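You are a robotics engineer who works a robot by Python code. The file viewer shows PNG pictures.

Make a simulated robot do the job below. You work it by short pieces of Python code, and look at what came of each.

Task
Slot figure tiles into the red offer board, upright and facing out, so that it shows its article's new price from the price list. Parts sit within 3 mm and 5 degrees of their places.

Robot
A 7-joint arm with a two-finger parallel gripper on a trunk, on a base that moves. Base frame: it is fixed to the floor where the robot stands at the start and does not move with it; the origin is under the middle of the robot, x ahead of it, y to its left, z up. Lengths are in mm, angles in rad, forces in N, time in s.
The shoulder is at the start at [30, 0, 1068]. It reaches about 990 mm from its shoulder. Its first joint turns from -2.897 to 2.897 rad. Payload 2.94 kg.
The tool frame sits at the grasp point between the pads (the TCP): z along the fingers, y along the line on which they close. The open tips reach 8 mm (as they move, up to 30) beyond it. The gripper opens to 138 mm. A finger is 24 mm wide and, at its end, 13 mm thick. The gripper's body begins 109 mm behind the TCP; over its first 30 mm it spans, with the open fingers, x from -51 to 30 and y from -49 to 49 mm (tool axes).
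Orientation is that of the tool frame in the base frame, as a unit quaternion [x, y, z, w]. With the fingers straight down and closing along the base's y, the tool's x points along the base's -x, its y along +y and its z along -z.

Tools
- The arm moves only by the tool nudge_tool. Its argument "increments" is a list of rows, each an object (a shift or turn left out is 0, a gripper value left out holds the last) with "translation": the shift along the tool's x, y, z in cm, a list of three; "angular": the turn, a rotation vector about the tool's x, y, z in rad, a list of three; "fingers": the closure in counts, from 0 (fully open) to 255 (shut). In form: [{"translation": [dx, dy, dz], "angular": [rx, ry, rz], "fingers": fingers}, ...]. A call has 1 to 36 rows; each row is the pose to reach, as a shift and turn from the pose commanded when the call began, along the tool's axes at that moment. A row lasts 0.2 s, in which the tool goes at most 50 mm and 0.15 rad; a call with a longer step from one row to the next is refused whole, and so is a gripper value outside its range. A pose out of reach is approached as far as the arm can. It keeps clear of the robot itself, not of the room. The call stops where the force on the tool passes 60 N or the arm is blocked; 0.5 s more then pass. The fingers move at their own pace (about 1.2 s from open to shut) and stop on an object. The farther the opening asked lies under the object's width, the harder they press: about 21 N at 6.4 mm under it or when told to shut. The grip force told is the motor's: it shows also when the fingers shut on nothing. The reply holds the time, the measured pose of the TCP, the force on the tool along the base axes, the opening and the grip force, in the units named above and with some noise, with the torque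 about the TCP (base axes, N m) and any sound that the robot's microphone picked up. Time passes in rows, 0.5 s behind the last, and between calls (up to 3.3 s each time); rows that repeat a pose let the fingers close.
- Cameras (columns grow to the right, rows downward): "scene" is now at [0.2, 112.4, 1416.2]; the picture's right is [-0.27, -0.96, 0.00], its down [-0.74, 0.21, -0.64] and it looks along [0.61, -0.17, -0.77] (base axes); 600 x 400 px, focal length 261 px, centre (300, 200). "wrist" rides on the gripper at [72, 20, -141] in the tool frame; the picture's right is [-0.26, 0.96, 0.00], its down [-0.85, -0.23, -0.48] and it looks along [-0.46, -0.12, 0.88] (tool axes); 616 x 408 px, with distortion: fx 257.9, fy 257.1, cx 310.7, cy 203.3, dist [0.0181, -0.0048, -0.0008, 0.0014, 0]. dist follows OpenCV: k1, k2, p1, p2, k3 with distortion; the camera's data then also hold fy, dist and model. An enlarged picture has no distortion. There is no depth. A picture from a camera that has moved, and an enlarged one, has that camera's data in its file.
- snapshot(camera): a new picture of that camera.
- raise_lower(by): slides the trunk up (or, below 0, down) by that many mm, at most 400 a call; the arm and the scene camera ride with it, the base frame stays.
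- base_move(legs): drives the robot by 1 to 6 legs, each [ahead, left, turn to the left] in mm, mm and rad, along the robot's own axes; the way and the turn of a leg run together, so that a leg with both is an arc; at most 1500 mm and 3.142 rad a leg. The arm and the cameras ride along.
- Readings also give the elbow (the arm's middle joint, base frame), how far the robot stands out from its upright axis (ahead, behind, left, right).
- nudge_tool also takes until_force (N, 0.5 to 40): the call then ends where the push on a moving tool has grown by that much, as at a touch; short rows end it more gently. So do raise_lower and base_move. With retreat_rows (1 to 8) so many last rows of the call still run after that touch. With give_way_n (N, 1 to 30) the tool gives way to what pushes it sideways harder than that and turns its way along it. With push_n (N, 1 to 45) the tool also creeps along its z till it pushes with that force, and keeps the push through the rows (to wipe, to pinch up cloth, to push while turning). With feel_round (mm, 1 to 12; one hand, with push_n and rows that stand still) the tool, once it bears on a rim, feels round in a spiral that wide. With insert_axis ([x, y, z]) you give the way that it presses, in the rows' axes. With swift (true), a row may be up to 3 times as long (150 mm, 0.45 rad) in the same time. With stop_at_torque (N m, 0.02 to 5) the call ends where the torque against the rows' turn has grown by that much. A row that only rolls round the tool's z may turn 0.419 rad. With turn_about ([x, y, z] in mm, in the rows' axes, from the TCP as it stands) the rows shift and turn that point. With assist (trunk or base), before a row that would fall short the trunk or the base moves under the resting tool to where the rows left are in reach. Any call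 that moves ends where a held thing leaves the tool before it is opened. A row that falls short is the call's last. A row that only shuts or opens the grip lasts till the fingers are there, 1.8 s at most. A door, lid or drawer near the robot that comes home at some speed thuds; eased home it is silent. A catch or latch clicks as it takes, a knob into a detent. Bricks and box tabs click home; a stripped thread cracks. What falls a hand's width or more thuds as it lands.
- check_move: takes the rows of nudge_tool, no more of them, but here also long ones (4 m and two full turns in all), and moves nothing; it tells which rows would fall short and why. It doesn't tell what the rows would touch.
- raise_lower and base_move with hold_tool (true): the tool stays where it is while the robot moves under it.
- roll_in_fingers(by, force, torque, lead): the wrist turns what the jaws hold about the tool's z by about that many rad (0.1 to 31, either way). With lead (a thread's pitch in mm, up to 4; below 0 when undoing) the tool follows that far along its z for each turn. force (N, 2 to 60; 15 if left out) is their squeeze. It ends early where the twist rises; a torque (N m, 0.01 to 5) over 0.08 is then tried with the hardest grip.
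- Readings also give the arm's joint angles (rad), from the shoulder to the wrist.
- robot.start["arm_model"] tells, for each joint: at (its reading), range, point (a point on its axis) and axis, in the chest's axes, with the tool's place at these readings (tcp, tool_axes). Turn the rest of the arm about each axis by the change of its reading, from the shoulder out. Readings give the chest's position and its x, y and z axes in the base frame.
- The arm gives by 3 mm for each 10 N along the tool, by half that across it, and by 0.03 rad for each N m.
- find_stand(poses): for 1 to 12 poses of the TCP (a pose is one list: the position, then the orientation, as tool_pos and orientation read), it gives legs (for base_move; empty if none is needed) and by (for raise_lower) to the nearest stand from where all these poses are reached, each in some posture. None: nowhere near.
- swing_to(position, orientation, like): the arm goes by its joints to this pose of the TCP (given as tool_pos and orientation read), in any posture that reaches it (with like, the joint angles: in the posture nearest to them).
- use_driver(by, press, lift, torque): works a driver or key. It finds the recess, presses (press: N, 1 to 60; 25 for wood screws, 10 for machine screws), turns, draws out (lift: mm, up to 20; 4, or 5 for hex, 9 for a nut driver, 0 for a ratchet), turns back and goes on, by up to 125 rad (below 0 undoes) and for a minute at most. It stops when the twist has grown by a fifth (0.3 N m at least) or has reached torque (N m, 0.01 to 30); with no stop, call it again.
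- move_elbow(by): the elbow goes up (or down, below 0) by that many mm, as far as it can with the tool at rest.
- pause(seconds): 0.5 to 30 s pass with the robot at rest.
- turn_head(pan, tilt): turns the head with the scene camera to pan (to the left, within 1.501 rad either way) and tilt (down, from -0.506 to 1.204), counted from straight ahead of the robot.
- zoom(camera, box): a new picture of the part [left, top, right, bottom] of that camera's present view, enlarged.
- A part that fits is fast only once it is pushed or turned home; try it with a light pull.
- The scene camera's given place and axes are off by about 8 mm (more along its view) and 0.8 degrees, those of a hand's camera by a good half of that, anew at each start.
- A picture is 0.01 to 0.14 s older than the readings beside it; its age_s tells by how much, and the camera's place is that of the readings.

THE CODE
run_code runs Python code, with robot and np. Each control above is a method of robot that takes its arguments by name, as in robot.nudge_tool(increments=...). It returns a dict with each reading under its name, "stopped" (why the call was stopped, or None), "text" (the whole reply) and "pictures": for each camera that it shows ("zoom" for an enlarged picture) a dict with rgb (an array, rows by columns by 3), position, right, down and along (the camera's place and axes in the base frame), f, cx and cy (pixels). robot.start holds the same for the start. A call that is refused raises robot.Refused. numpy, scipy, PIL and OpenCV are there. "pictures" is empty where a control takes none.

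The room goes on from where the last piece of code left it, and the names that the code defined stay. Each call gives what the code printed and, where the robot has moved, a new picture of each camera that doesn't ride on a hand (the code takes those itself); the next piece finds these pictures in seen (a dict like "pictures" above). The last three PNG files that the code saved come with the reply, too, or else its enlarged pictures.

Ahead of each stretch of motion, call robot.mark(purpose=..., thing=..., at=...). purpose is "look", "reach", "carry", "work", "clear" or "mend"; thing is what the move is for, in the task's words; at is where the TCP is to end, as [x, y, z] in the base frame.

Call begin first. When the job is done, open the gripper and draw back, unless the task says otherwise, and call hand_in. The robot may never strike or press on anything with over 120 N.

Request:
begin()

```text
The code runs in /workdir/runs/start0.
time: 0.0
tool_pos: [328.7, 249.2, 1154.1]
orientation: [0.0, 1.0, 0.0, 0.0]
wrist_force: [-0.2, -0.8, 0.0]
ft_torque: [-0.04, -0.02, 0.02]
opening: 137.9
grip_force: 0.1
joint angles: [0.639, 0.031, 1.367, 1.667, -0.031, 1.468, 0.731]
elbow: [66.6, 19.3, 1426.1]
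trunk travel left (down, up): [-288.0, 166.0]
robot x, y, heading: [2.3, 1.1, -0.001]
stands out: [378.0, 283.0, 343.0, 283.0]
chest position: [0.3, 0.3, 1066.7]
chest axes: [[1.0, 0.0, 0.0], [0.0, 1.0, 0.0], [0.0, 0.0, 1.0]]
head pan, tilt: [-0.274, 0.88]
at 0 s; pictures: scene
```

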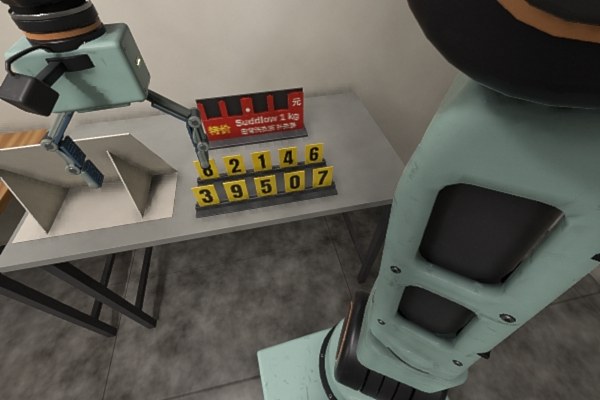

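```python
from PIL import Image
import pprint
print({k:v for k,v in robot.start.items() if k not in('pictures','text')})
def save(p,name,s=1):
    im=Image.fromarray(np.asarray(p['rgb']).astype('uint8'))
    if s!=1: im=im.resize((int(im.width*s),int(im.height*s)),Image.LANCZOS)
    im.save(name)
def info(p): return {k:v for k,v in p.items() if k!='rgb'}
z1=robot.zoom(camera='scene',box=[180,70,360,230])['pictures']['zoom'];save(z1,'z1.png');print(info(z1),z1['rgb'].shape)
w=robot.snapshot(camera='wrist')['pictures']['wrist'];save(w,'w.png',2);print(info(w))
s=robot.snapshot(camera='scene')['pictures']['scene'];save(s,'s.png',2);print(info(s))
```

```text
{'stopped': None, 'time': 0.0, 'tool_pos': [328.7, 249.2, 1154.1], 'orientation': [0.0, 1.0, 0.0, 0.0], 'wrist_force': [-0.2, -0.8, 0.0], 'ft_torque': [-0.04, -0.02, 0.02], 'opening': 137.9, 'grip_force': 0.1, 'joint angles': [0.639, 0.031, 1.367, 1.667, -0.031, 1.468, 0.731], 'elbow': [66.6, 19.3, 1426.1], 'trunk travel left (down, up)': [-288.0, 166.0], 'robot x, y, heading': [2.3, 1.1, -0.001], 'stands out': [378.0, 283.0, 343.0, 283.0], 'chest position': [0.3, 0.3, 1066.7], 'chest axes': [[1.0, 0.0, 0.0], [0.0, 1.0, 0.0], [0.0, 0.0, 1.0]], 'head pan, tilt': [-0.274, 0.88], 'arm_model': {'at': [0.63844, 0.03211, 1.36607, 1.66731, -0.03176, 1.46747, 0.73129], 'range': [[-2.86234, 2.86234], [-1.46608, 2.05949], [-2.56563, 2.56563], [0.03491, 2.56563], [-2.86234, 2.86234], [-2.00713, 2.00713], [-3.00197, 3.00197]], 'point': [[30.0, 0.0, -140.0], [30.0, 0.0, 0.0], [32.8, -2.1, 107.9], [64.8, 15.9, 359.6], [151.1, 91.8, 382.1], [327.4, 249.8, 357.6], [327.4, 249.8, 287.6]], 'axis': [[0.0, 0.0, -1.0], [0.5959, 0.8031, 0.0], [0.0258, -0.0192, 0.9995], [-0.6647, 0.7464, 0.0315], [0.7407, 0.664, -0.1028], [-0.6675, 0.7446, 0.0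], [0.0003, 0.0002, -1.0]], 'slides': [False, False, False, False, False, False, False], 'tcp': [327.5, 249.8, 85.6], 'tool_axes': [[-1.0, 0.0005, -0.0003], [0.0005, 1.0, 0.0002], [0.0003, 0.0002, -1.0]]}}
{'position': array([2.0000e-01, 1.1240e+02, 1.4162e+03]), 'right': array([-0.2703, -0.9628,  0.    ]), 'down': array([-0.7416,  0.2082, -0.6377]), 'along': array([ 0.614 , -0.1724, -0.7703]), 'f': 652.8, 'cx': 375.0, 'cy': 325.0, 'age_s': 0.036} (400, 600, 3)
{'position': array([ 254.5,  271.2, 1295.2]), 'right': array([2.621e-01, 9.650e-01, 6.000e-04]), 'down': array([ 0.8486, -0.2308,  0.4761]), 'along': array([ 0.4596, -0.1242, -0.8794]), 'f': 257.9, 'cx': 310.7, 'cy': 203.3, 'fy': 257.1, 'dist': array([ 0.0181, -0.0048, -0.0008,  0.0014,  0.    ]), 'model': 'radial', 'age_s': 0.048}
{'position': array([2.0000e-01, 1.1240e+02, 1.4162e+03]), 'right': array([-0.2703, -0.9628,  0.    ]), 'down': array([-0.7416,  0.2082, -0.6377]), 'along': array([ 0.614 , -0.1724, -0.7703]), 'f': 261.1, 'cx': 300.0, 'cy': 200.0, 'age_s': 0.036}
at 0 s; pictures: z1.png, w.png, s.png
```

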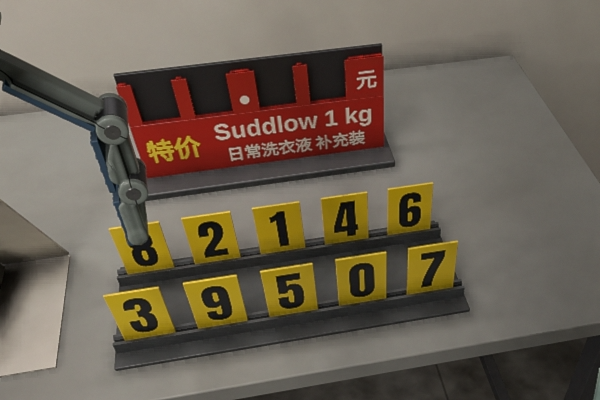

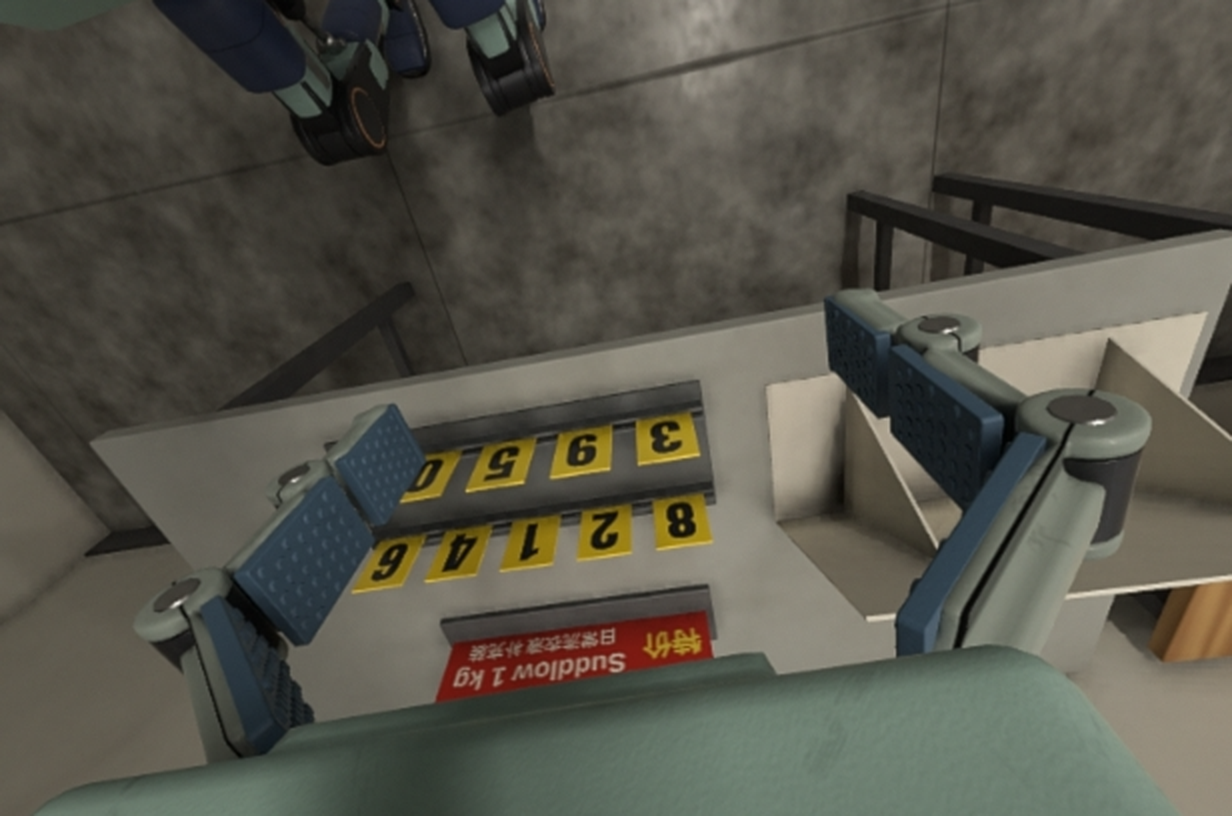

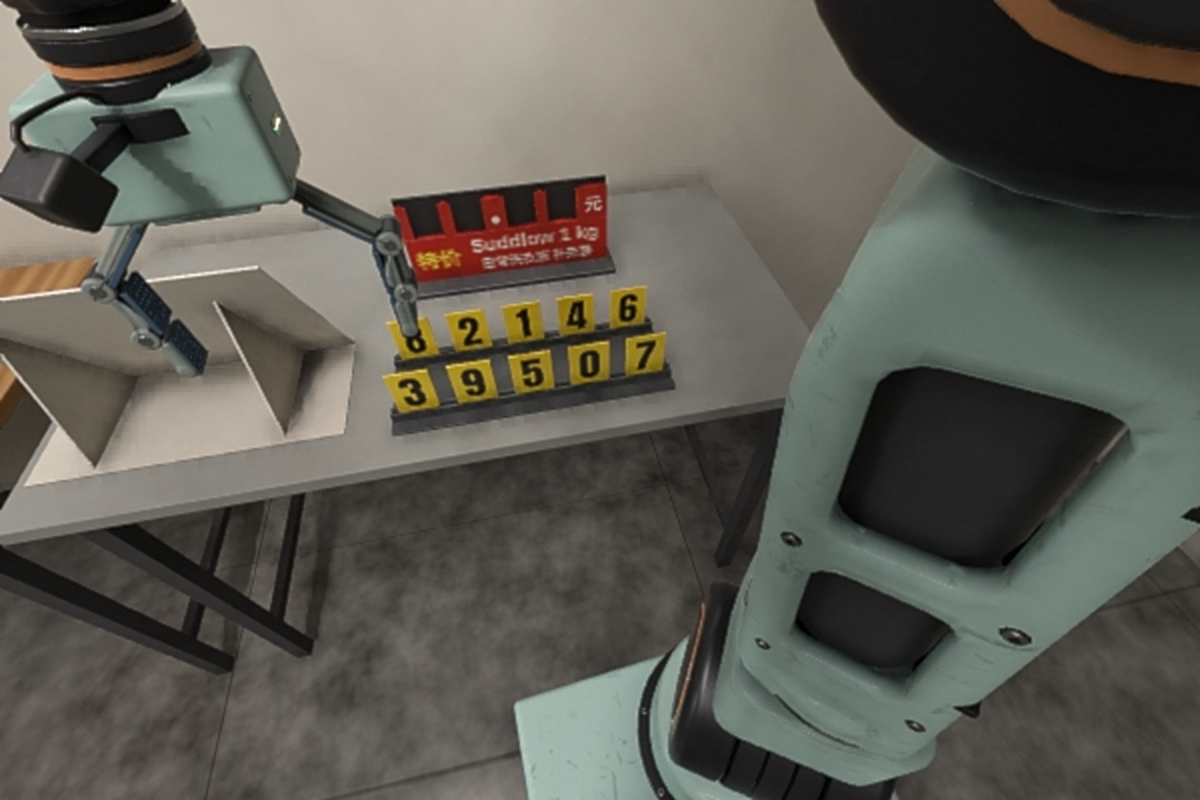

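```python
import cv2
from scipy.spatial.transform import Rotation as Rot
np.set_printoptions(precision=2,suppress=True)
def ray(p,u,v):
    fy=p.get('fy',p['f'])
    if 'dist' in p and p['dist'] is not None:
        K=np.array([[p['f'],0,p['cx']],[0,fy,p['cy']],[0,0,1]])
        x,y=cv2.undistortPoints(np.array([[[u,v]]],float),K,np.array(p['dist'],float))[0,0]
    else: x,y=(u-p['cx'])/p['f'],(v-p['cy'])/fy
    d=np.array(p['along'])+x*np.array(p['right'])+y*np.array(p['down'])
    return np.array(p['position'],float),d/np.linalg.norm(d)
def proj(p,P):
    P=np.atleast_2d(P)-np.array(p['position'])
    c=np.stack([P@p['right'],P@p['down'],P@p['along']],1)
    fy=p.get('fy',p['f'])
    K=np.array([[p['f'],0,p['cx']],[0,fy,p['cy']],[0,0,1]],float)
    d=np.array(p['dist'],float) if 'dist' in p else np.zeros(5)
    return cv2.projectPoints(c.astype(float),np.zeros(3),np.zeros(3),K,d)[0][:,0]
def tri(*obs):
    A=np.zeros((3,3));b=np.zeros(3);rs=[]
    for p,u,v in obs:
        o,d=ray(p,u,v);M=np.eye(3)-np.outer(d,d);A+=M;b+=M@o;rs.append((o,M))
    X=np.linalg.solve(A,b)
    return X,[round(float(np.linalg.norm(M@(X-o))),1) for o,M in rs]
def onz(p,u,v,z):
    o,d=ray(p,u,v);return o+d*(z-o[2])/d[2]
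s0,w0,z0=s,w,z1
print('3 TL',tri((z1,104,294),(w,699/2,456/2)))
print('3 TR',tri((z1,161,286),(w,636/2,465/2)))
print('6 TR',tri((z1,433,182),(w,352/2,593/2)))
print('rack FL',tri((z1,115,369),(w,700/2,381/2)))
print('board base FR',tri((z1,395,165),(w,441/2,620/2)))
print('stand near right',tri((s,347/2,433/2),(w,767/2,384/2)))
print('stand far right',tri((s,355/2,343/2),(w,777/2,521/2)))
print('stand top right',tri((s,259/2,267/2),(w,867/2,619/2)))
print('stand near left',tri((s,25/2,485/2),(w,1207/2,312/2)))
save(robot.zoom(camera='scene',box=[0,90,210,270])['pictures']['zoom'],'z2.png')
zb=robot.zoom(camera='scene',box=[190,80,320,160])['pictures']['zoom'];save(zb,'z3.png',2)
zr=robot.zoom(camera='scene',box=[185,130,345,225])['pictures']['zoom'];save(zr,'z4.png',2)
```

```text
3 TL (array([539.6 , 268.71, 889.25]), [2.7, 2.7])
3 TR (array([535.18, 208.34, 888.34]), [3.1, 3.1])
6 TR (array([ 616.75, -135.92,  894.09]), [4.4, 4.4])
rack FL (array([511.01, 287.26, 794.04]), [3.8, 3.8])
board base FR (array([ 785.75, -139.26,  797.64]), [5.0, 5.0])
stand near right (array([538.77, 355.64, 786.24]), [5.8, 5.8])
stand far right (array([737.32, 345.11, 784.67]), [3.1, 3.1])
stand top right (array([ 592.24,  356.64, 1048.08]), [0.6, 0.6])
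stand near left (array([556.29, 765.42, 805.56]), [6.3, 6.3])
at 0 s; pictures: z2.png, z3.png, z4.png
```

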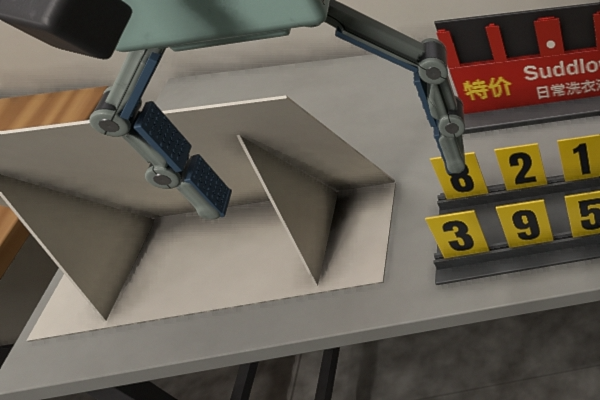

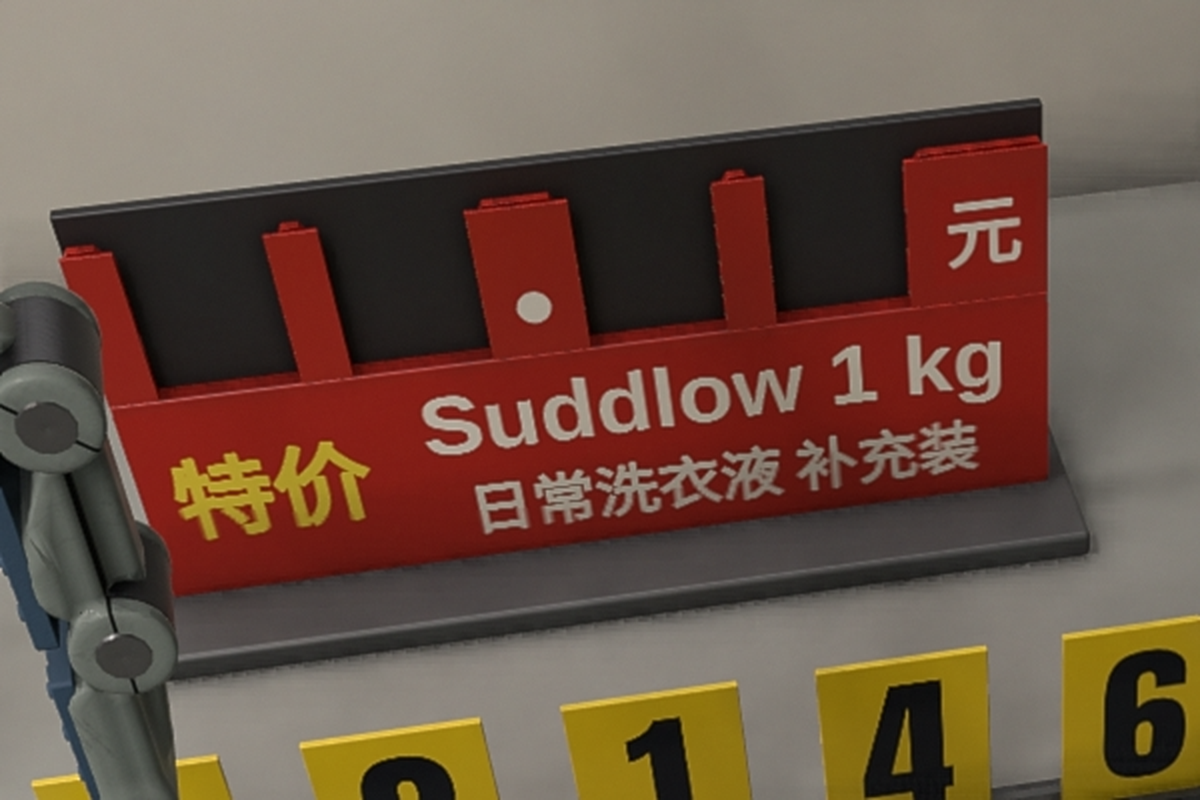

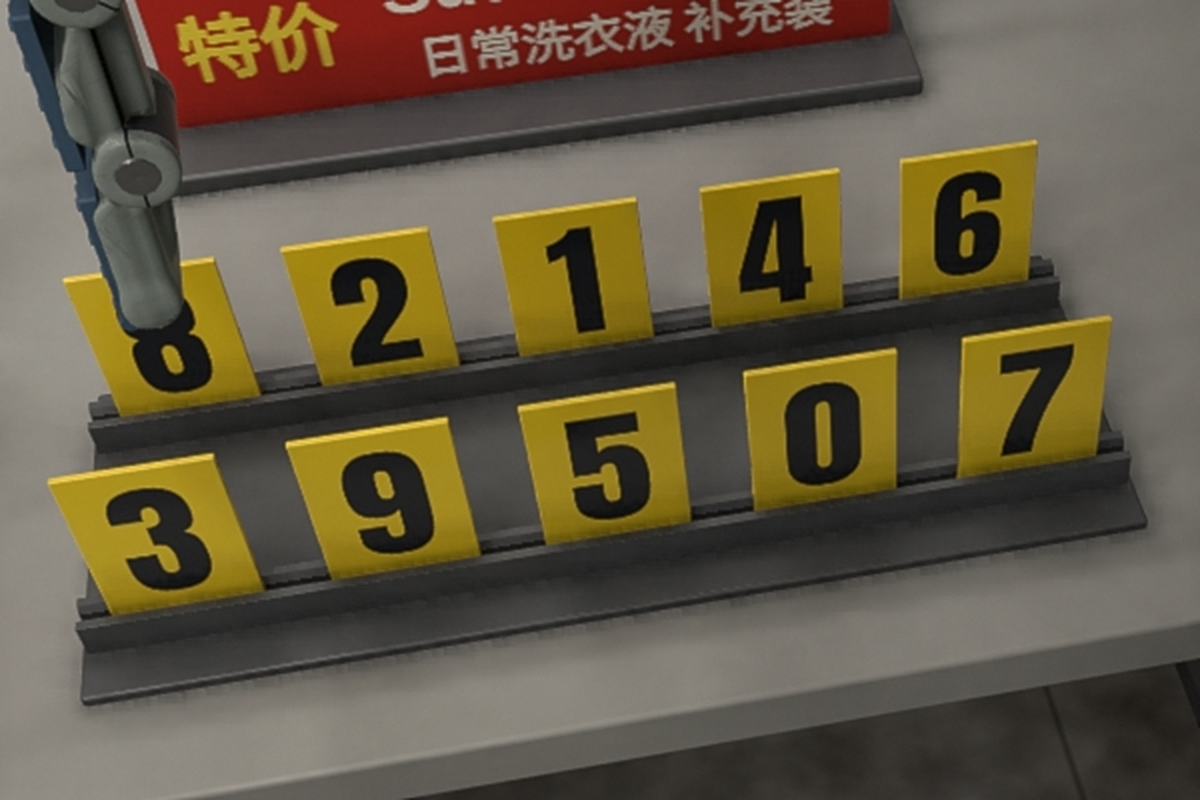

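```python
print('table far right',onz(s0,705/2,182/2,788),'far left',onz(s0,240/2,238/2,788),'front',onz(s0,600/2,418/2,788),onz(s0,100/2,517/2,788))
R0=Rot.from_quat([0,1,0,0]).as_matrix()
T0=np.array(robot.start['tool_pos'])
camT=R0.T@(w0['position']-T0);camR=R0.T@np.stack([w0['right'],w0['down'],w0['along']],1)
print(camT,camR)
def wcam(P,R):
    c=dict(info(w0));M=R@camR
    c.update(position=np.array(P)+R@camT,right=M[:,0],down=M[:,1],along=M[:,2]);return c
def Rz(a): return Rot.from_euler('z',a,degrees=True).as_matrix()
def Rx(a): return Rot.from_euler('x',a,degrees=True).as_matrix()
def Ry(a): return Rot.from_euler('y',a,degrees=True).as_matrix()
L=np.array([[737,345,790],[592,355,1048],[605,770,1048],[750,765,790]])
state={'r':robot.start}
def cur():
    r=state['r'];return np.array(r['tool_pos'],float),Rot.from_quat(r['orientation']).as_matrix()
def row(P0,Ra,P,R,f=None):
    d={'translation':[float(x) for x in Ra.T@(np.array(P)-P0)/10],'angular':[float(x) for x in Rot.from_matrix(Ra.T@R).as_rotvec()]}
    if f is not None: d['fingers']=int(round(f))
    return d
for P,R in [([720,350,1150],Rz(90)@R0),([720,420,1150],Rx(20)@Rz(90)@R0),([700,400,1150],Rx(25)@Rz(90)@R0),([700,380,1140],Rz(20)@Rx(25)@Rz(90)@R0),([720,350,1130],Rz(20)@Rx(30)@Rz(90)@R0)]:
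    c=wcam(P,R);print(P,c['position'],proj(c,L).round().tolist())
    print(robot.check_move(increments=[row(T0,R0,P,R)])['text'])
```

```text
table far right [1083.47 -452.03  788.  ] far left [1130.92  580.7   788.  ] front [466.77 -18.61 788.  ] [486.33 660.07 788.  ]
[  74.2   22.  -141.1] [[-0.26 -0.85 -0.46]
 [ 0.96 -0.23 -0.12]
 [-0.   -0.48  0.88]]
[720, 350, 1150] [ 698.   275.8 1291.1] [[300.0, 111.0], [446.0, 123.0], [444.0, 374.0], [341.0, 276.0]]
would fall short: row 1 (row 1: joint 6 at its end (1 is at the shoulder); short by 158.0 mm and 0.611 rad; no clear posture reaches the last pose from here; it does with the base 200.0 mm ahead and 0.0 to the left and the trunk moved by 150.0; with assist the robot looks for a place from which the rows are in reach)
[720, 420, 1150] [ 698.    302.02 1257.21] [[259.0, -27.0], [464.0, -26.0], [413.0, 270.0], [319.0, 188.0]]
would fall short: row 1 (row 1: the arm is stretched; short by 136.0 mm and 0.506 rad; no clear posture reaches the last pose from here; it does with the base 200.0 mm ahead and 0.0 to the left and the trunk moved by 150.0; with assist the robot looks for a place from which the rows are in reach)
[700, 400, 1150] [ 678.    273.12 1246.52] [[241.0, -32.0], [432.0, 8.0], [396.0, 259.0], [309.0, 179.0]]
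would fall short: row 1 (row 1: the arm is stretched; short by 92.0 mm and 0.367 rad; no clear posture reaches the last pose from here; it does with the base 100.0 mm ahead and 0.0 to the left and the trunk moved by 150.0; it does with the tool turned by [0.367, -0.332, -0.157] rad about the base axes; with assist the robot looks for a place from which the rows are in reach)
[700, 380, 1140] [ 722.72  253.25 1236.52] [[254.0, -24.0], [429.0, 94.0], [330.0, 282.0], [260.0, 188.0]]
would fall short: row 1 (row 1: the arm is stretched; short by 106.0 mm and 0.506 rad; no clear posture reaches the last pose from here; it does with the base 200.0 mm ahead and 0.0 to the left; with assist the robot looks for a place from which the rows are in reach)
[720, 350, 1130] [ 745.43  215.8  1215.1 ] [[262.0, -19.0], [438.0, 123.0], [334.0, 273.0], [263.0, 182.0]]
would fall short: row 1 (row 1: the arm is stretched; short by 102.0 mm and 0.489 rad; no clear posture reaches the last pose from here; it does with the base 200.0 mm ahead and 0.0 to the left; with assist the robot looks for a place from which the rows are in reach)
at 0 s; pictures: scene
```

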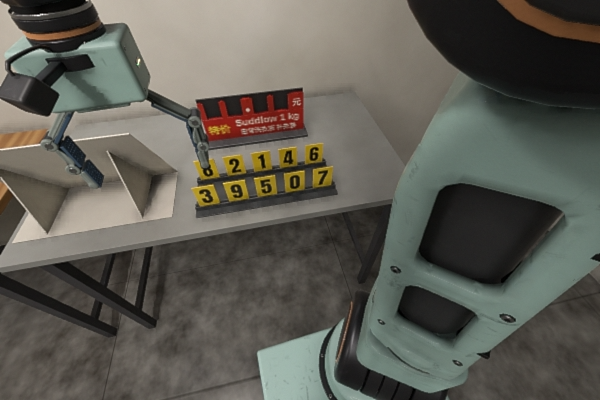

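```python
A=onz(zb,1048/2,480/2,800);B=onz(zb,178/2,595/2,800);print(A,B)
u=(B-A)/np.linalg.norm(B-A);n=np.cross(u,[0,0,1]);print(u,n)
def onpl(p,uu,vv,P0,n):
    o,d=ray(p,uu,vv);return o+d*((P0-o)@n)/(d@n)
for nm,px in dict(TR=(1047,145),a=(904,160),b=(764,178),c=(711,184),d=(567,201),e=(465,212),f=(317,229),g=(264,236),h=(112,253),TL=(61,260),winb=(1047,293),bk=(1041,104)).items():
    print(nm,onpl(zb,px[0]/2,px[1]/2,A,n))
Rg=Rz(90)@R0
def pose(P,R): return [float(x) for x in P]+[float(x) for x in Rot.from_matrix(R).as_quat()]
ps=[pose(P,Rg) for P in ([840,230,1090],[835,-40,1090],[840,230,980],[835,-40,980],[537,240,875],[530,-110,875],[620,240,875],[720,350,1120])]
r=robot.find_stand(poses=ps);print(r['text'])
r=robot.find_stand(poses=ps[:-1]);print(r['text'])
```

```text
[ 840.54 -138.07  800.  ] [860.89 225.68 800.  ]
[0.06 1.   0.  ] [ 1.   -0.06  0.  ]
TR [ 840.65 -136.07  950.65]
a [843.75 -80.78 951.08]
b [846.73 -27.47 950.2 ]
c [847.85  -7.52 950.18]
d [850.85  46.1  949.88]
e [852.94  83.5  950.07]
f [855.93 137.08 949.94]
g [857.   156.13 949.54]
h [860.01 209.89 949.59]
TL [861.01 227.87 949.12]
winb [ 840.62 -136.71  888.52]
bk [ 840.79 -133.59  967.04]
legs: [[300.0, 75.0, 0.0]]
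by: 0.0
legs: [[300.0, 75.0, 0.0]]
by: 0.0
at 0 s; pictures: scene
```

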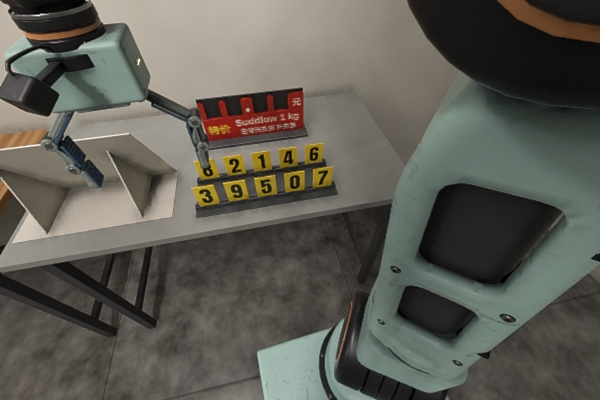

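```python
for z in (800,860,900,927): print(z,onz(s0,515/2,705/2,z))
for z in (0,80,160): print('wheel',z,onz(w0,340/2,165/2,z),onz(w0,520/2,112/2,z))
for z in (700,800,900): print('body',z,onz(w0,60/2,25/2,z))
AM=robot.start['arm_model']
q_at=np.array(AM['at']);pts=np.array(AM['point']);axs=np.array(AM['axis']);axs/=np.linalg.norm(axs,axis=1)[:,None];rng=np.array(AM['range'])
def fk(q,chest,links=False):
    R=np.eye(3);t=np.zeros(3);J=[]
    for i in range(7):
        J.append(R@pts[i]+t+chest)
        Ri=Rot.from_rotvec(axs[i]*(q[i]-q_at[i])).as_matrix()
        t=t+R@(pts[i]-Ri@pts[i]);R=R@Ri
    P=R@np.array(AM['tcp'])+t+chest;Rt=R@np.array(AM['tool_axes']).T
    return (P,Rt,J) if links else (P,Rt)
from scipy.optimize import least_squares
def ik(P,R,chest,q0):
    def f(q):
        p,r=fk(q,chest);return np.r_[p-P,300*Rot.from_matrix(r.T@R).as_rotvec(),1.0*(q-q0)]
    s=least_squares(f,np.clip(q0,rng[:,0]+.01,rng[:,1]-.01),bounds=(rng[:,0],rng[:,1]));return s.x,np.linalg.norm(s.fun[:6])
for ch in ([180,75,1200],[220,75,1180],[250,75,1150],[300,75,1067]):
    print(ch)
    for P in ([865,185,1070],[850,-55,1070],[865,185,965],[850,-55,965],[537,240,875],[530,-110,875],[533,60,875],[620,240,875],[720,380,1130]):
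        q,e=ik(np.array(P,float),Rg,np.array(ch,float),q_at);print('  ',P,q,round(e,1))
```

```text
800 [121.45 169.51 800.  ]
860 [109.64 163.95 860.  ]
900 [101.77 160.25 900.  ]
927 [ 96.46 157.74 927.  ]
wheel 0 [ 162.72 -363.69    0.  ] [170.47  66.45   0.  ]
wheel 80 [ 168.39 -324.48   80.  ] [175.66  79.09  80.  ]
wheel 160 [ 174.06 -285.26  160.  ] [180.85  91.74 160.  ]
body 700 [  40.49 -210.18  700.  ]
body 800 [  76.44 -129.3   800.  ]
body 900 [112.4  -48.42 900.  ]
[180, 75, 1200]
   [865, 185, 1070] [ 0.16  1.1   0.94  0.81 -0.81  1.5  -1.1 ] 0.0
   [850, -55, 1070] [ 0.57  1.08  0.97  0.91 -0.81  1.47 -1.43] 0.0
   [865, 185, 965] [ 0.19  1.21  0.9   0.93 -0.86  1.31 -1.05] 0.0
   [850, -55, 965] [ 0.59  1.19  0.91  1.01 -0.87  1.28 -1.39] 0.0
   [537, 240, 875] [ 0.34  0.92  0.93  2.24 -1.29  0.72 -0.02] 0.0
   [530, -110, 875] [ 1.28  0.87  0.87  2.23 -1.24  0.67 -1.05] 0.0
   [533, 60, 875] [ 0.86  0.84  0.9   2.38 -1.36  0.64 -0.42] 0.0
   [620, 240, 875] [ 0.33  0.99  0.91  1.99 -1.15  0.81 -0.29] 0.0
   [720, 380, 1130] [ 0.    0.89  1.08  1.18 -0.76  1.47 -0.61] 0.0
[220, 75, 1180]
   [865, 185, 1070] [ 0.28  0.99  1.02  1.07 -0.8   1.45 -1.  ] 0.0
   [850, -55, 1070] [ 0.71  0.97  1.04  1.14 -0.81  1.43 -1.36] 0.0
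   [865, 185, 965] [ 0.29  1.1   0.95  1.18 -0.87  1.26 -0.94] 0.0
   [850, -55, 965] [ 0.71  1.08  0.97  1.25 -0.88  1.24 -1.31] 0.0
   [537, 240, 875] [ 0.36  0.84  1.    2.36 -1.29  0.71  0.08] 0.0
   [530, -110, 875] [ 1.41  0.79  0.93  2.35 -1.23  0.65 -1.07] 0.0
   [533, 60, 875] [ 0.95  0.75  0.97  2.51 -1.37  0.61 -0.38] 0.0
   [620, 240, 875] [ 0.37  0.91  0.96  2.12 -1.16  0.79 -0.2 ] 0.0
   [720, 380, 1130] [ 0.06  0.81  1.15  1.32 -0.73  1.45 -0.53] 0.0
[250, 75, 1150]
   [865, 185, 1070] [ 0.36  0.91  1.08  1.2  -0.78  1.45 -0.95] 0.0
   [850, -55, 1070] [ 0.8   0.89  1.11  1.25 -0.78  1.44 -1.34] 0.0
   [865, 185, 965] [ 0.36  1.01  1.01  1.33 -0.86  1.25 -0.89] 0.0
   [850, -55, 965] [ 0.8   1.    1.03  1.38 -0.86  1.24 -1.28] 0.0
   [537, 240, 875] [ 0.4   0.73  1.09  2.45 -1.18  0.69  0.08] 0.0
   [530, -110, 875] [ 1.59  0.72  1.07  2.43 -1.16  0.68 -1.16] 0.0
   [533, 60, 875] [ 1.05  0.64  1.08  2.57 -1.17  0.6  -0.53] 10.4
   [620, 240, 875] [ 0.42  0.82  1.04  2.22 -1.1   0.79 -0.18] 0.0
   [720, 380, 1130] [ 0.1   0.74  1.21  1.38 -0.69  1.48 -0.5 ] 0.0
[300, 75, 1067]
   [865, 185, 1070] [ 0.46  0.76  1.22  1.27 -0.7   1.56 -0.92] 0.0
   [850, -55, 1070] [ 0.95  0.75  1.27  1.32 -0.71  1.55 -1.34] 0.0
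   [865, 185, 965] [ 0.48  0.84  1.15  1.47 -0.78  1.33 -0.85] 0.0
   [850, -55, 965] [ 0.97  0.84  1.19  1.52 -0.79  1.33 -1.27] 0.0
   [537, 240, 875] [ 0.73  0.53  1.58  2.54 -0.8   0.79 -0.09] 0.0
   [530, -110, 875] [ 2.09  0.93  1.68  2.52 -1.09  1.12 -1.23] 0.0
   [533, 60, 875] [ 1.6   0.42  1.68  2.57 -0.58  0.8  -1.03] 37.4
   [620, 240, 875] [ 0.63  0.61  1.36  2.33 -0.83  0.86 -0.27] 0.0
   [720, 380, 1130] [ 0.14  0.61  1.32  1.35 -0.59  1.62 -0.47] 0.0
at 0 s; pictures: none, as the robot has not moved
```

```python
robot.mark(purpose='reach',thing='figure tiles, offer board and price list (one stand for all)',at=[529,324,1284])
r=robot.raise_lower(by=130);print(r['text'])
r=robot.base_move(legs=[[200,75,0]]);print(r['text']);state['r']=r
r1=r
s1=robot.snapshot(camera='scene')['pictures']['scene'];save(s1,'s.png',2);print(info(s1))
w1=robot.snapshot(camera='wrist')['pictures']['wrist'];save(w1,'w.png',2);print(info(w1))
```

```text
time: 2.1
tool_pos: [327.9, 250.6, 1283.2]
orientation: [0.0, 1.0, 0.0, 0.0]
wrist_force: [-0.8, 0.3, 0.3]
ft_torque: [0.01, -0.03, 0.01]
opening: 137.9
grip_force: 0.0
joint angles: [0.634, 0.033, 1.363, 1.669, -0.033, 1.466, 0.731]
elbow: [64.2, 15.2, 1558.4]
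trunk travel left (down, up): [-418.0, 36.0]
robot x, y, heading: [2.3, 1.1, -0.001]
stands out: [379.0, 283.0, 343.0, 283.0]
chest position: [-0.1, -0.3, 1197.7]
chest axes: [[1.0, 0.0, 0.0], [0.0, 1.0, -0.0001], [0.0, 0.0001, 1.0]]
head pan, tilt: [-0.274, 0.88]
time: 3.6
tool_pos: [532.1, 324.9, 1281.3]
orientation: [0.001, 1.0, -0.001, -0.001]
wrist_force: [0.3, 0.3, -0.8]
ft_torque: [-0.02, 0.08, -0.02]
opening: 137.9
grip_force: 0.1
joint angles: [0.632, 0.037, 1.363, 1.667, -0.035, 1.47, 0.735]
elbow: [267.8, 87.5, 1556.0]
trunk travel left (down, up): [-418.0, 36.0]
robot x, y, heading: [205.1, 76.2, -0.004]
stands out: [381.0, 283.0, 343.0, 283.0]
chest position: [203.8, 76.3, 1197.5]
chest axes: [[1.0, -0.0015, -0.0019], [0.0015, 1.0, -0.0004], [0.0019, 0.0004, 1.0]]
head pan, tilt: [-0.274, 0.88]
{'position': array([ 204.5,  188.5, 1546.4]), 'right': array([-0.27, -0.96,  0.  ]), 'down': array([-0.74,  0.21, -0.64]), 'along': array([ 0.61, -0.17, -0.77]), 'f': 261.1, 'cx': 300.0, 'cy': 200.0, 'age_s': 0.031}
{'position': array([ 459.3,  344.7, 1424. ]), 'right': array([ 0.26,  0.96, -0.  ]), 'down': array([ 0.85, -0.23,  0.47]), 'along': array([ 0.46, -0.13, -0.88]), 'f': 257.9, 'cx': 310.7, 'cy': 203.3, 'fy': 257.1, 'dist': array([ 0.02, -0.  , -0.  ,  0.  ,  0.  ]), 'model': 'radial', 'age_s': 0.043}
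at 4 s; pictures: scene, s.png, w.png
```

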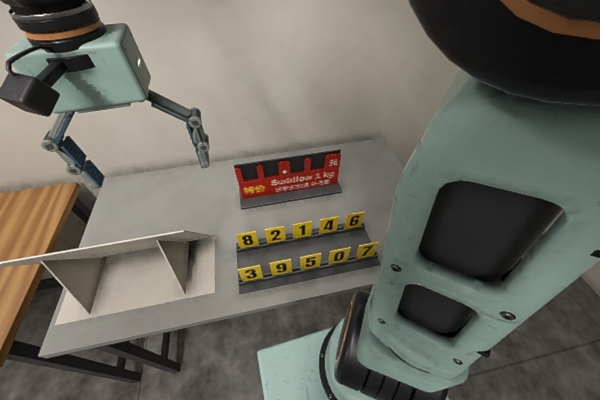

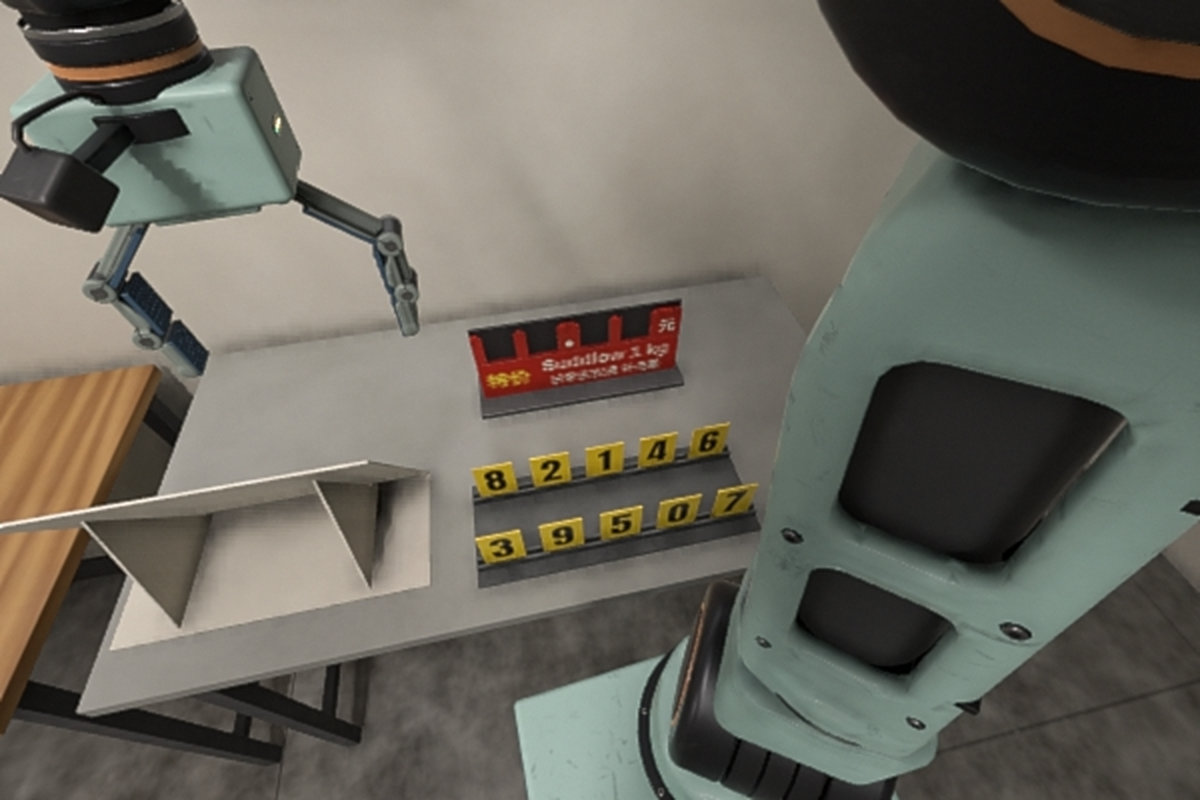

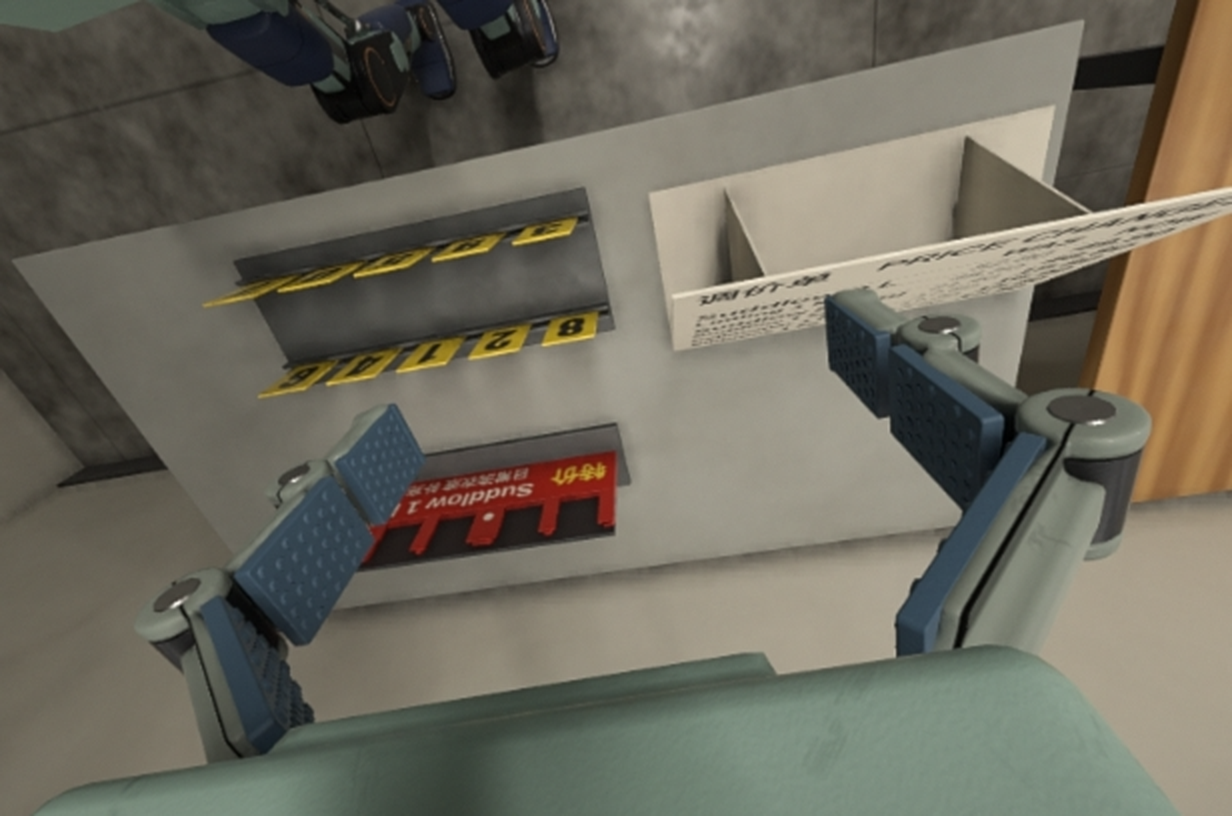

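```python
def zoom(cam,box): return robot.zoom(camera=cam,box=[float(b) for b in box])['pictures']['zoom']
zl=zoom('wrist',[330,60,616,250]);save(zl,'z1.png',2);print(info(zl),zl['rgb'].shape)
w1b=zoom('wrist',[175,200,325,300]);save(w1b,'z2.png',2)
w1r=zoom('wrist',[95,80,315,225])
s1b=zoom('scene',[228,138,348,218]);save(s1b,'z3.png',2)
s1r=zoom('scene',[230,200,385,303])
```

```text
{'position': array([ 459.3,  344.7, 1424. ]), 'right': array([ 0.26,  0.96, -0.  ]), 'down': array([ 0.85, -0.23,  0.47]), 'along': array([ 0.46, -0.13, -0.88]), 'f': 558.6, 'cx': -36.8, 'cy': 309.1, 'age_s': 0.043} (411, 616, 3)
at 4 s; pictures: z1.png, z2.png, z3.png
```

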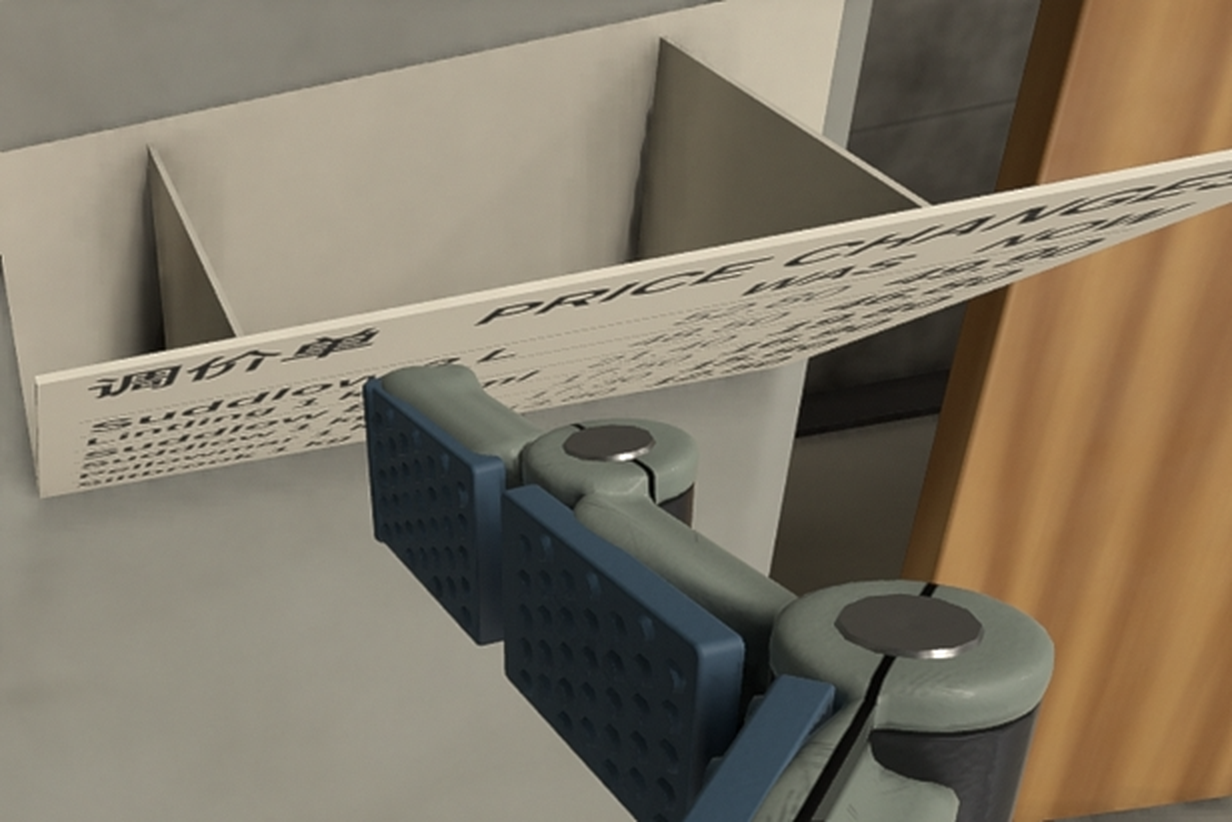

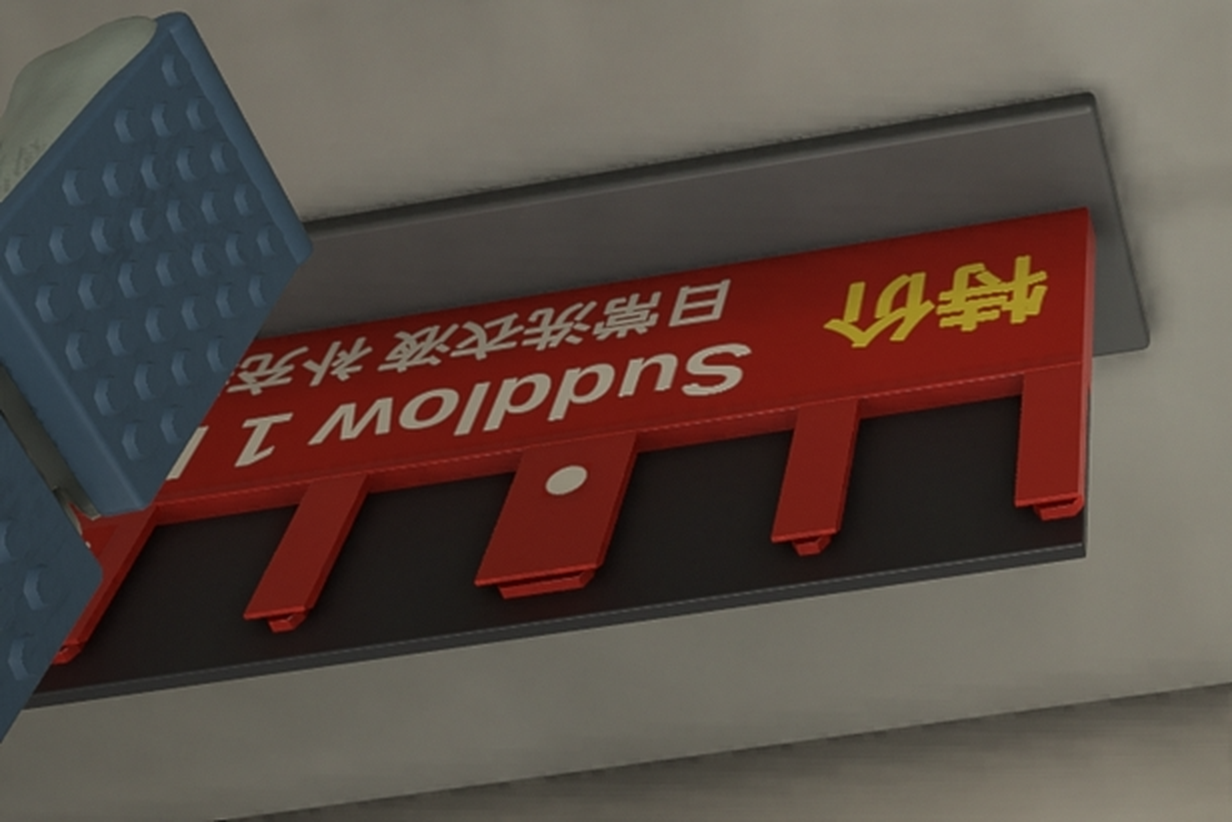

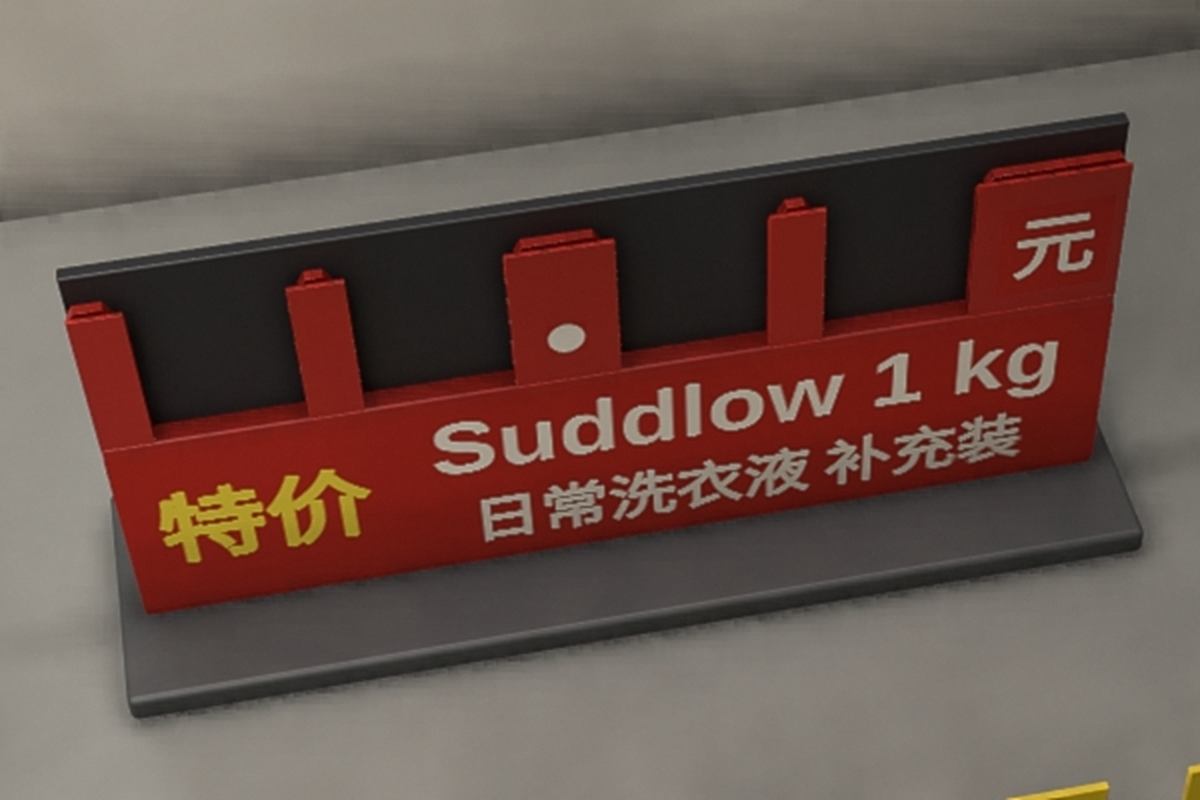

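```python
Tc,Rc=cur()
print(Rc.T@(w1['position']-Tc))
camT=np.array([72.5,20.5,-141.])
Bd=np.array([[861,228,950],[853,83,950],[841,-136,950],[540,268,889],[620,268,889]])
Rg=Rz(90-2)@R0
for P,R in [([760,150,1180],Rg),([740,200,1180],Rg),([720,150,1150],Rg),([720,100,1180],Rg),([740,100,1150],Rg)]:
    c=wcam(P,R);print(P,proj(c,L).round().tolist(),proj(c,Bd).round().tolist())
    v=c['position']-L.mean(0);print('  cos',v@np.array([.87,0,.49])/np.linalg.norm(v),np.linalg.norm(v))
```

```text
[  73.12   19.37 -142.59]
[760, 150, 1180] [[345.0, 191.0], [477.0, 252.0], [472.0, 406.0], [374.0, 311.0]] [[264.0, 192.0], [228.0, 97.0], [136.0, -151.0], [455.0, 146.0], [407.0, 159.0]]
  cos 0.40382132901525336 629.9433946838292
[740, 200, 1180] [[331.0, 174.0], [459.0, 225.0], [461.0, 395.0], [364.0, 302.0]] [[239.0, 167.0], [196.0, 60.0], [84.0, -221.0], [441.0, 120.0], [391.0, 135.0]]
  cos 0.40112734463831506 590.7963693158
[720, 150, 1150] [[329.0, 201.0], [456.0, 275.0], [459.0, 426.0], [363.0, 323.0]] [[236.0, 207.0], [193.0, 109.0], [75.0, -154.0], [439.0, 158.0], [389.0, 172.0]]
  cos 0.33685999454631693 608.2187916720202
[720, 100, 1180] [[334.0, 213.0], [447.0, 284.0], [453.0, 420.0], [364.0, 324.0]] [[253.0, 223.0], [219.0, 141.0], [132.0, -63.0], [433.0, 178.0], [389.0, 190.0]]
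  cos 0.3296533886121543 666.1074523458063
[740, 100, 1150] [[343.0, 218.0], [474.0, 298.0], [471.0, 436.0], [373.0, 332.0]] [[261.0, 230.0], [225.0, 143.0], [131.0, -86.0], [453.0, 182.0], [405.0, 195.0]]
  cos 0.3422118834601473 649.5524836778224
at 4 s; pictures: none, as the robot has not moved
```

```python
from scipy.spatial.transform import Slerp
from scipy.ndimage import gaussian_filter1d
def plan(wps,f0=None,f1=None,v=45,w=0.14,acc=14,blend=0,start=None,vend=0):
    """wps: list of (P,R); corners rounded within blend mm; trapezoid speed (mm per row)"""
    P0,Ra=start if start is not None else cur()
    Ps=[P0]+[np.array(p,float) for p,_ in wps];Rs=Rot.from_matrix([Ra]+[r for _,r in wps])
    seg=[max(np.linalg.norm(Ps[i+1]-Ps[i]),(Rs[i].inv()*Rs[i+1]).magnitude()*v/w,1e-3) for i in range(len(wps))]
    S=np.r_[0,np.cumsum(seg)];sl=Slerp(S,Rs);Ps=np.array(Ps)
    lin=lambda s:np.array([np.interp(s,S,Ps[:,k]) for k in range(3)])
    bl=blend if hasattr(blend,'__len__') else [blend]*(len(wps)-1)
    def pos(s):
        for i in range(1,len(S)-1):
            b=min(bl[i-1],seg[i-1]*(1 if i==1 else .5),seg[i]*(1 if i==len(S)-2 else .5))
            if b>0 and abs(s-S[i])<b:
                t=(s-S[i]+b)/(2*b);return (1-t)**2*lin(S[i]-b)+2*t*(1-t)*Ps[i]+t*t*lin(S[i]+b)
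        return lin(s)
    n=1
    while True:
        st=np.array([min(v,acc*(i+1),acc*(n-i)) for i in range(n)],float)
        if st.sum()>=S[-1]:break
        n+=1
    ss=np.minimum(np.cumsum(st)*S[-1]/st.sum(),S[-1])
    rows=[]
    for i,s_ in enumerate(ss):
        f=None if f1 is None else (f1 if f0 is None else f0+(f1-f0)*min(1,(i+1)/max(1,n-2)))
        rows.append(row(P0,Ra,pos(s_),sl(s_).as_matrix(),f))
    return rows
def brief(r): print({k:r.get(k) for k in('stopped','time','tool_pos','orientation','wrist_force','ft_torque','opening','grip_force','joint angles','chest position')}, {k:r[k] for k in r if k not in robot.start})
def go(wps,kw={},**k):
    r=robot.nudge_tool(increments=plan(wps,**k),**kw);state['r']=r;brief(r);return r
Pl,Rl=[740,390,1230],Rx(25)@Rg
c=wcam(Pl,Rl);print(proj(c,L).round().tolist())
rows=plan([(Pl,Rl)],f1=200);print(len(rows));print(robot.check_move(increments=rows)['text'])
```

```text
[[267.0, -46.0], [439.0, -35.0], [408.0, 219.0], [323.0, 155.0]]
14
every row is in reach
at 4 s; pictures: scene
```

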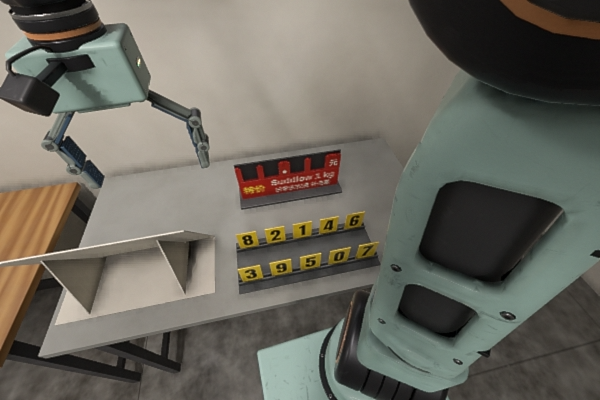

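```python
for Pl,t in [([740,300,1230],20),([740,300,1230],25),([740,320,1250],20),([740,330,1260],15),([720,280,1230],25)]:
    c=wcam(Pl,Rx(t)@Rg);v=c['position']-L.mean(0);print(Pl,t,proj(c,L).round().tolist(),v@np.array([.87,0,.49])/np.linalg.norm(v))
c=wcam([0,0,0],np.eye(3));print(proj(c,np.array([[12,30,28],[12,-30,28],[12,45,-30],[12,-45,-30.]])))
```

```text
[740, 300, 1230] 20 [[295.0, 46.0], [429.0, 84.0], [413.0, 256.0], [335.0, 194.0]] 0.4351166501683728
[740, 300, 1230] 25 [[288.0, 22.0], [429.0, 68.0], [407.0, 238.0], [330.0, 176.0]] 0.42726691161059976
[740, 320, 1250] 20 [[291.0, 31.0], [423.0, 60.0], [410.0, 245.0], [332.0, 185.0]] 0.4506727708296132
[740, 330, 1260] 15 [[296.0, 47.0], [421.0, 65.0], [415.0, 257.0], [336.0, 198.0]] 0.46482142201107557
[720, 280, 1230] 25 [[281.0, 38.0], [410.0, 90.0], [399.0, 244.0], [325.0, 182.0]] 0.38763718707260936
[[347.46 157.28]
 [264.15 178.7 ]
 [394.08 188.19]
 [219.07 229.51]]
at 4 s; pictures: none, as the robot has not moved
```

```python
Pl=[725,290,1230]
robot.mark(purpose='look',thing='price list',at=Pl)
r2=go([(Pl,Rx(22)@Rg)])
w2=robot.snapshot(camera='wrist')['pictures']['wrist'];save(w2,'w.png',2)
uv=proj(w2,L);print(uv)
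zl=zoom('wrist',[200,30,530,255]);save(zl,'z1.png',2)
```

```text
{'stopped': None, 'time': 6.9, 'tool_pos': [723.1, 291.1, 1231.2], 'orientation': [-0.683, 0.705, 0.14, 0.132], 'wrist_force': [-0.9, -0.6, 0.7], 'ft_torque': [-0.02, -0.01, -0.01], 'opening': 137.9, 'grip_force': 0.0, 'joint angles': [0.6, 0.737, 1.405, 1.438, -0.433, 1.302, -0.824], 'chest position': [201.9, 74.9, 1198.5]} {"joints allow a turn about the tool's z of": [4.363, -2.618]}
[[284.38  44.48]
 [412.33  89.51]
 [402.26 251.52]
 [327.07 189.37]]
at 7 s; pictures: scene, w.png, z1.png
```

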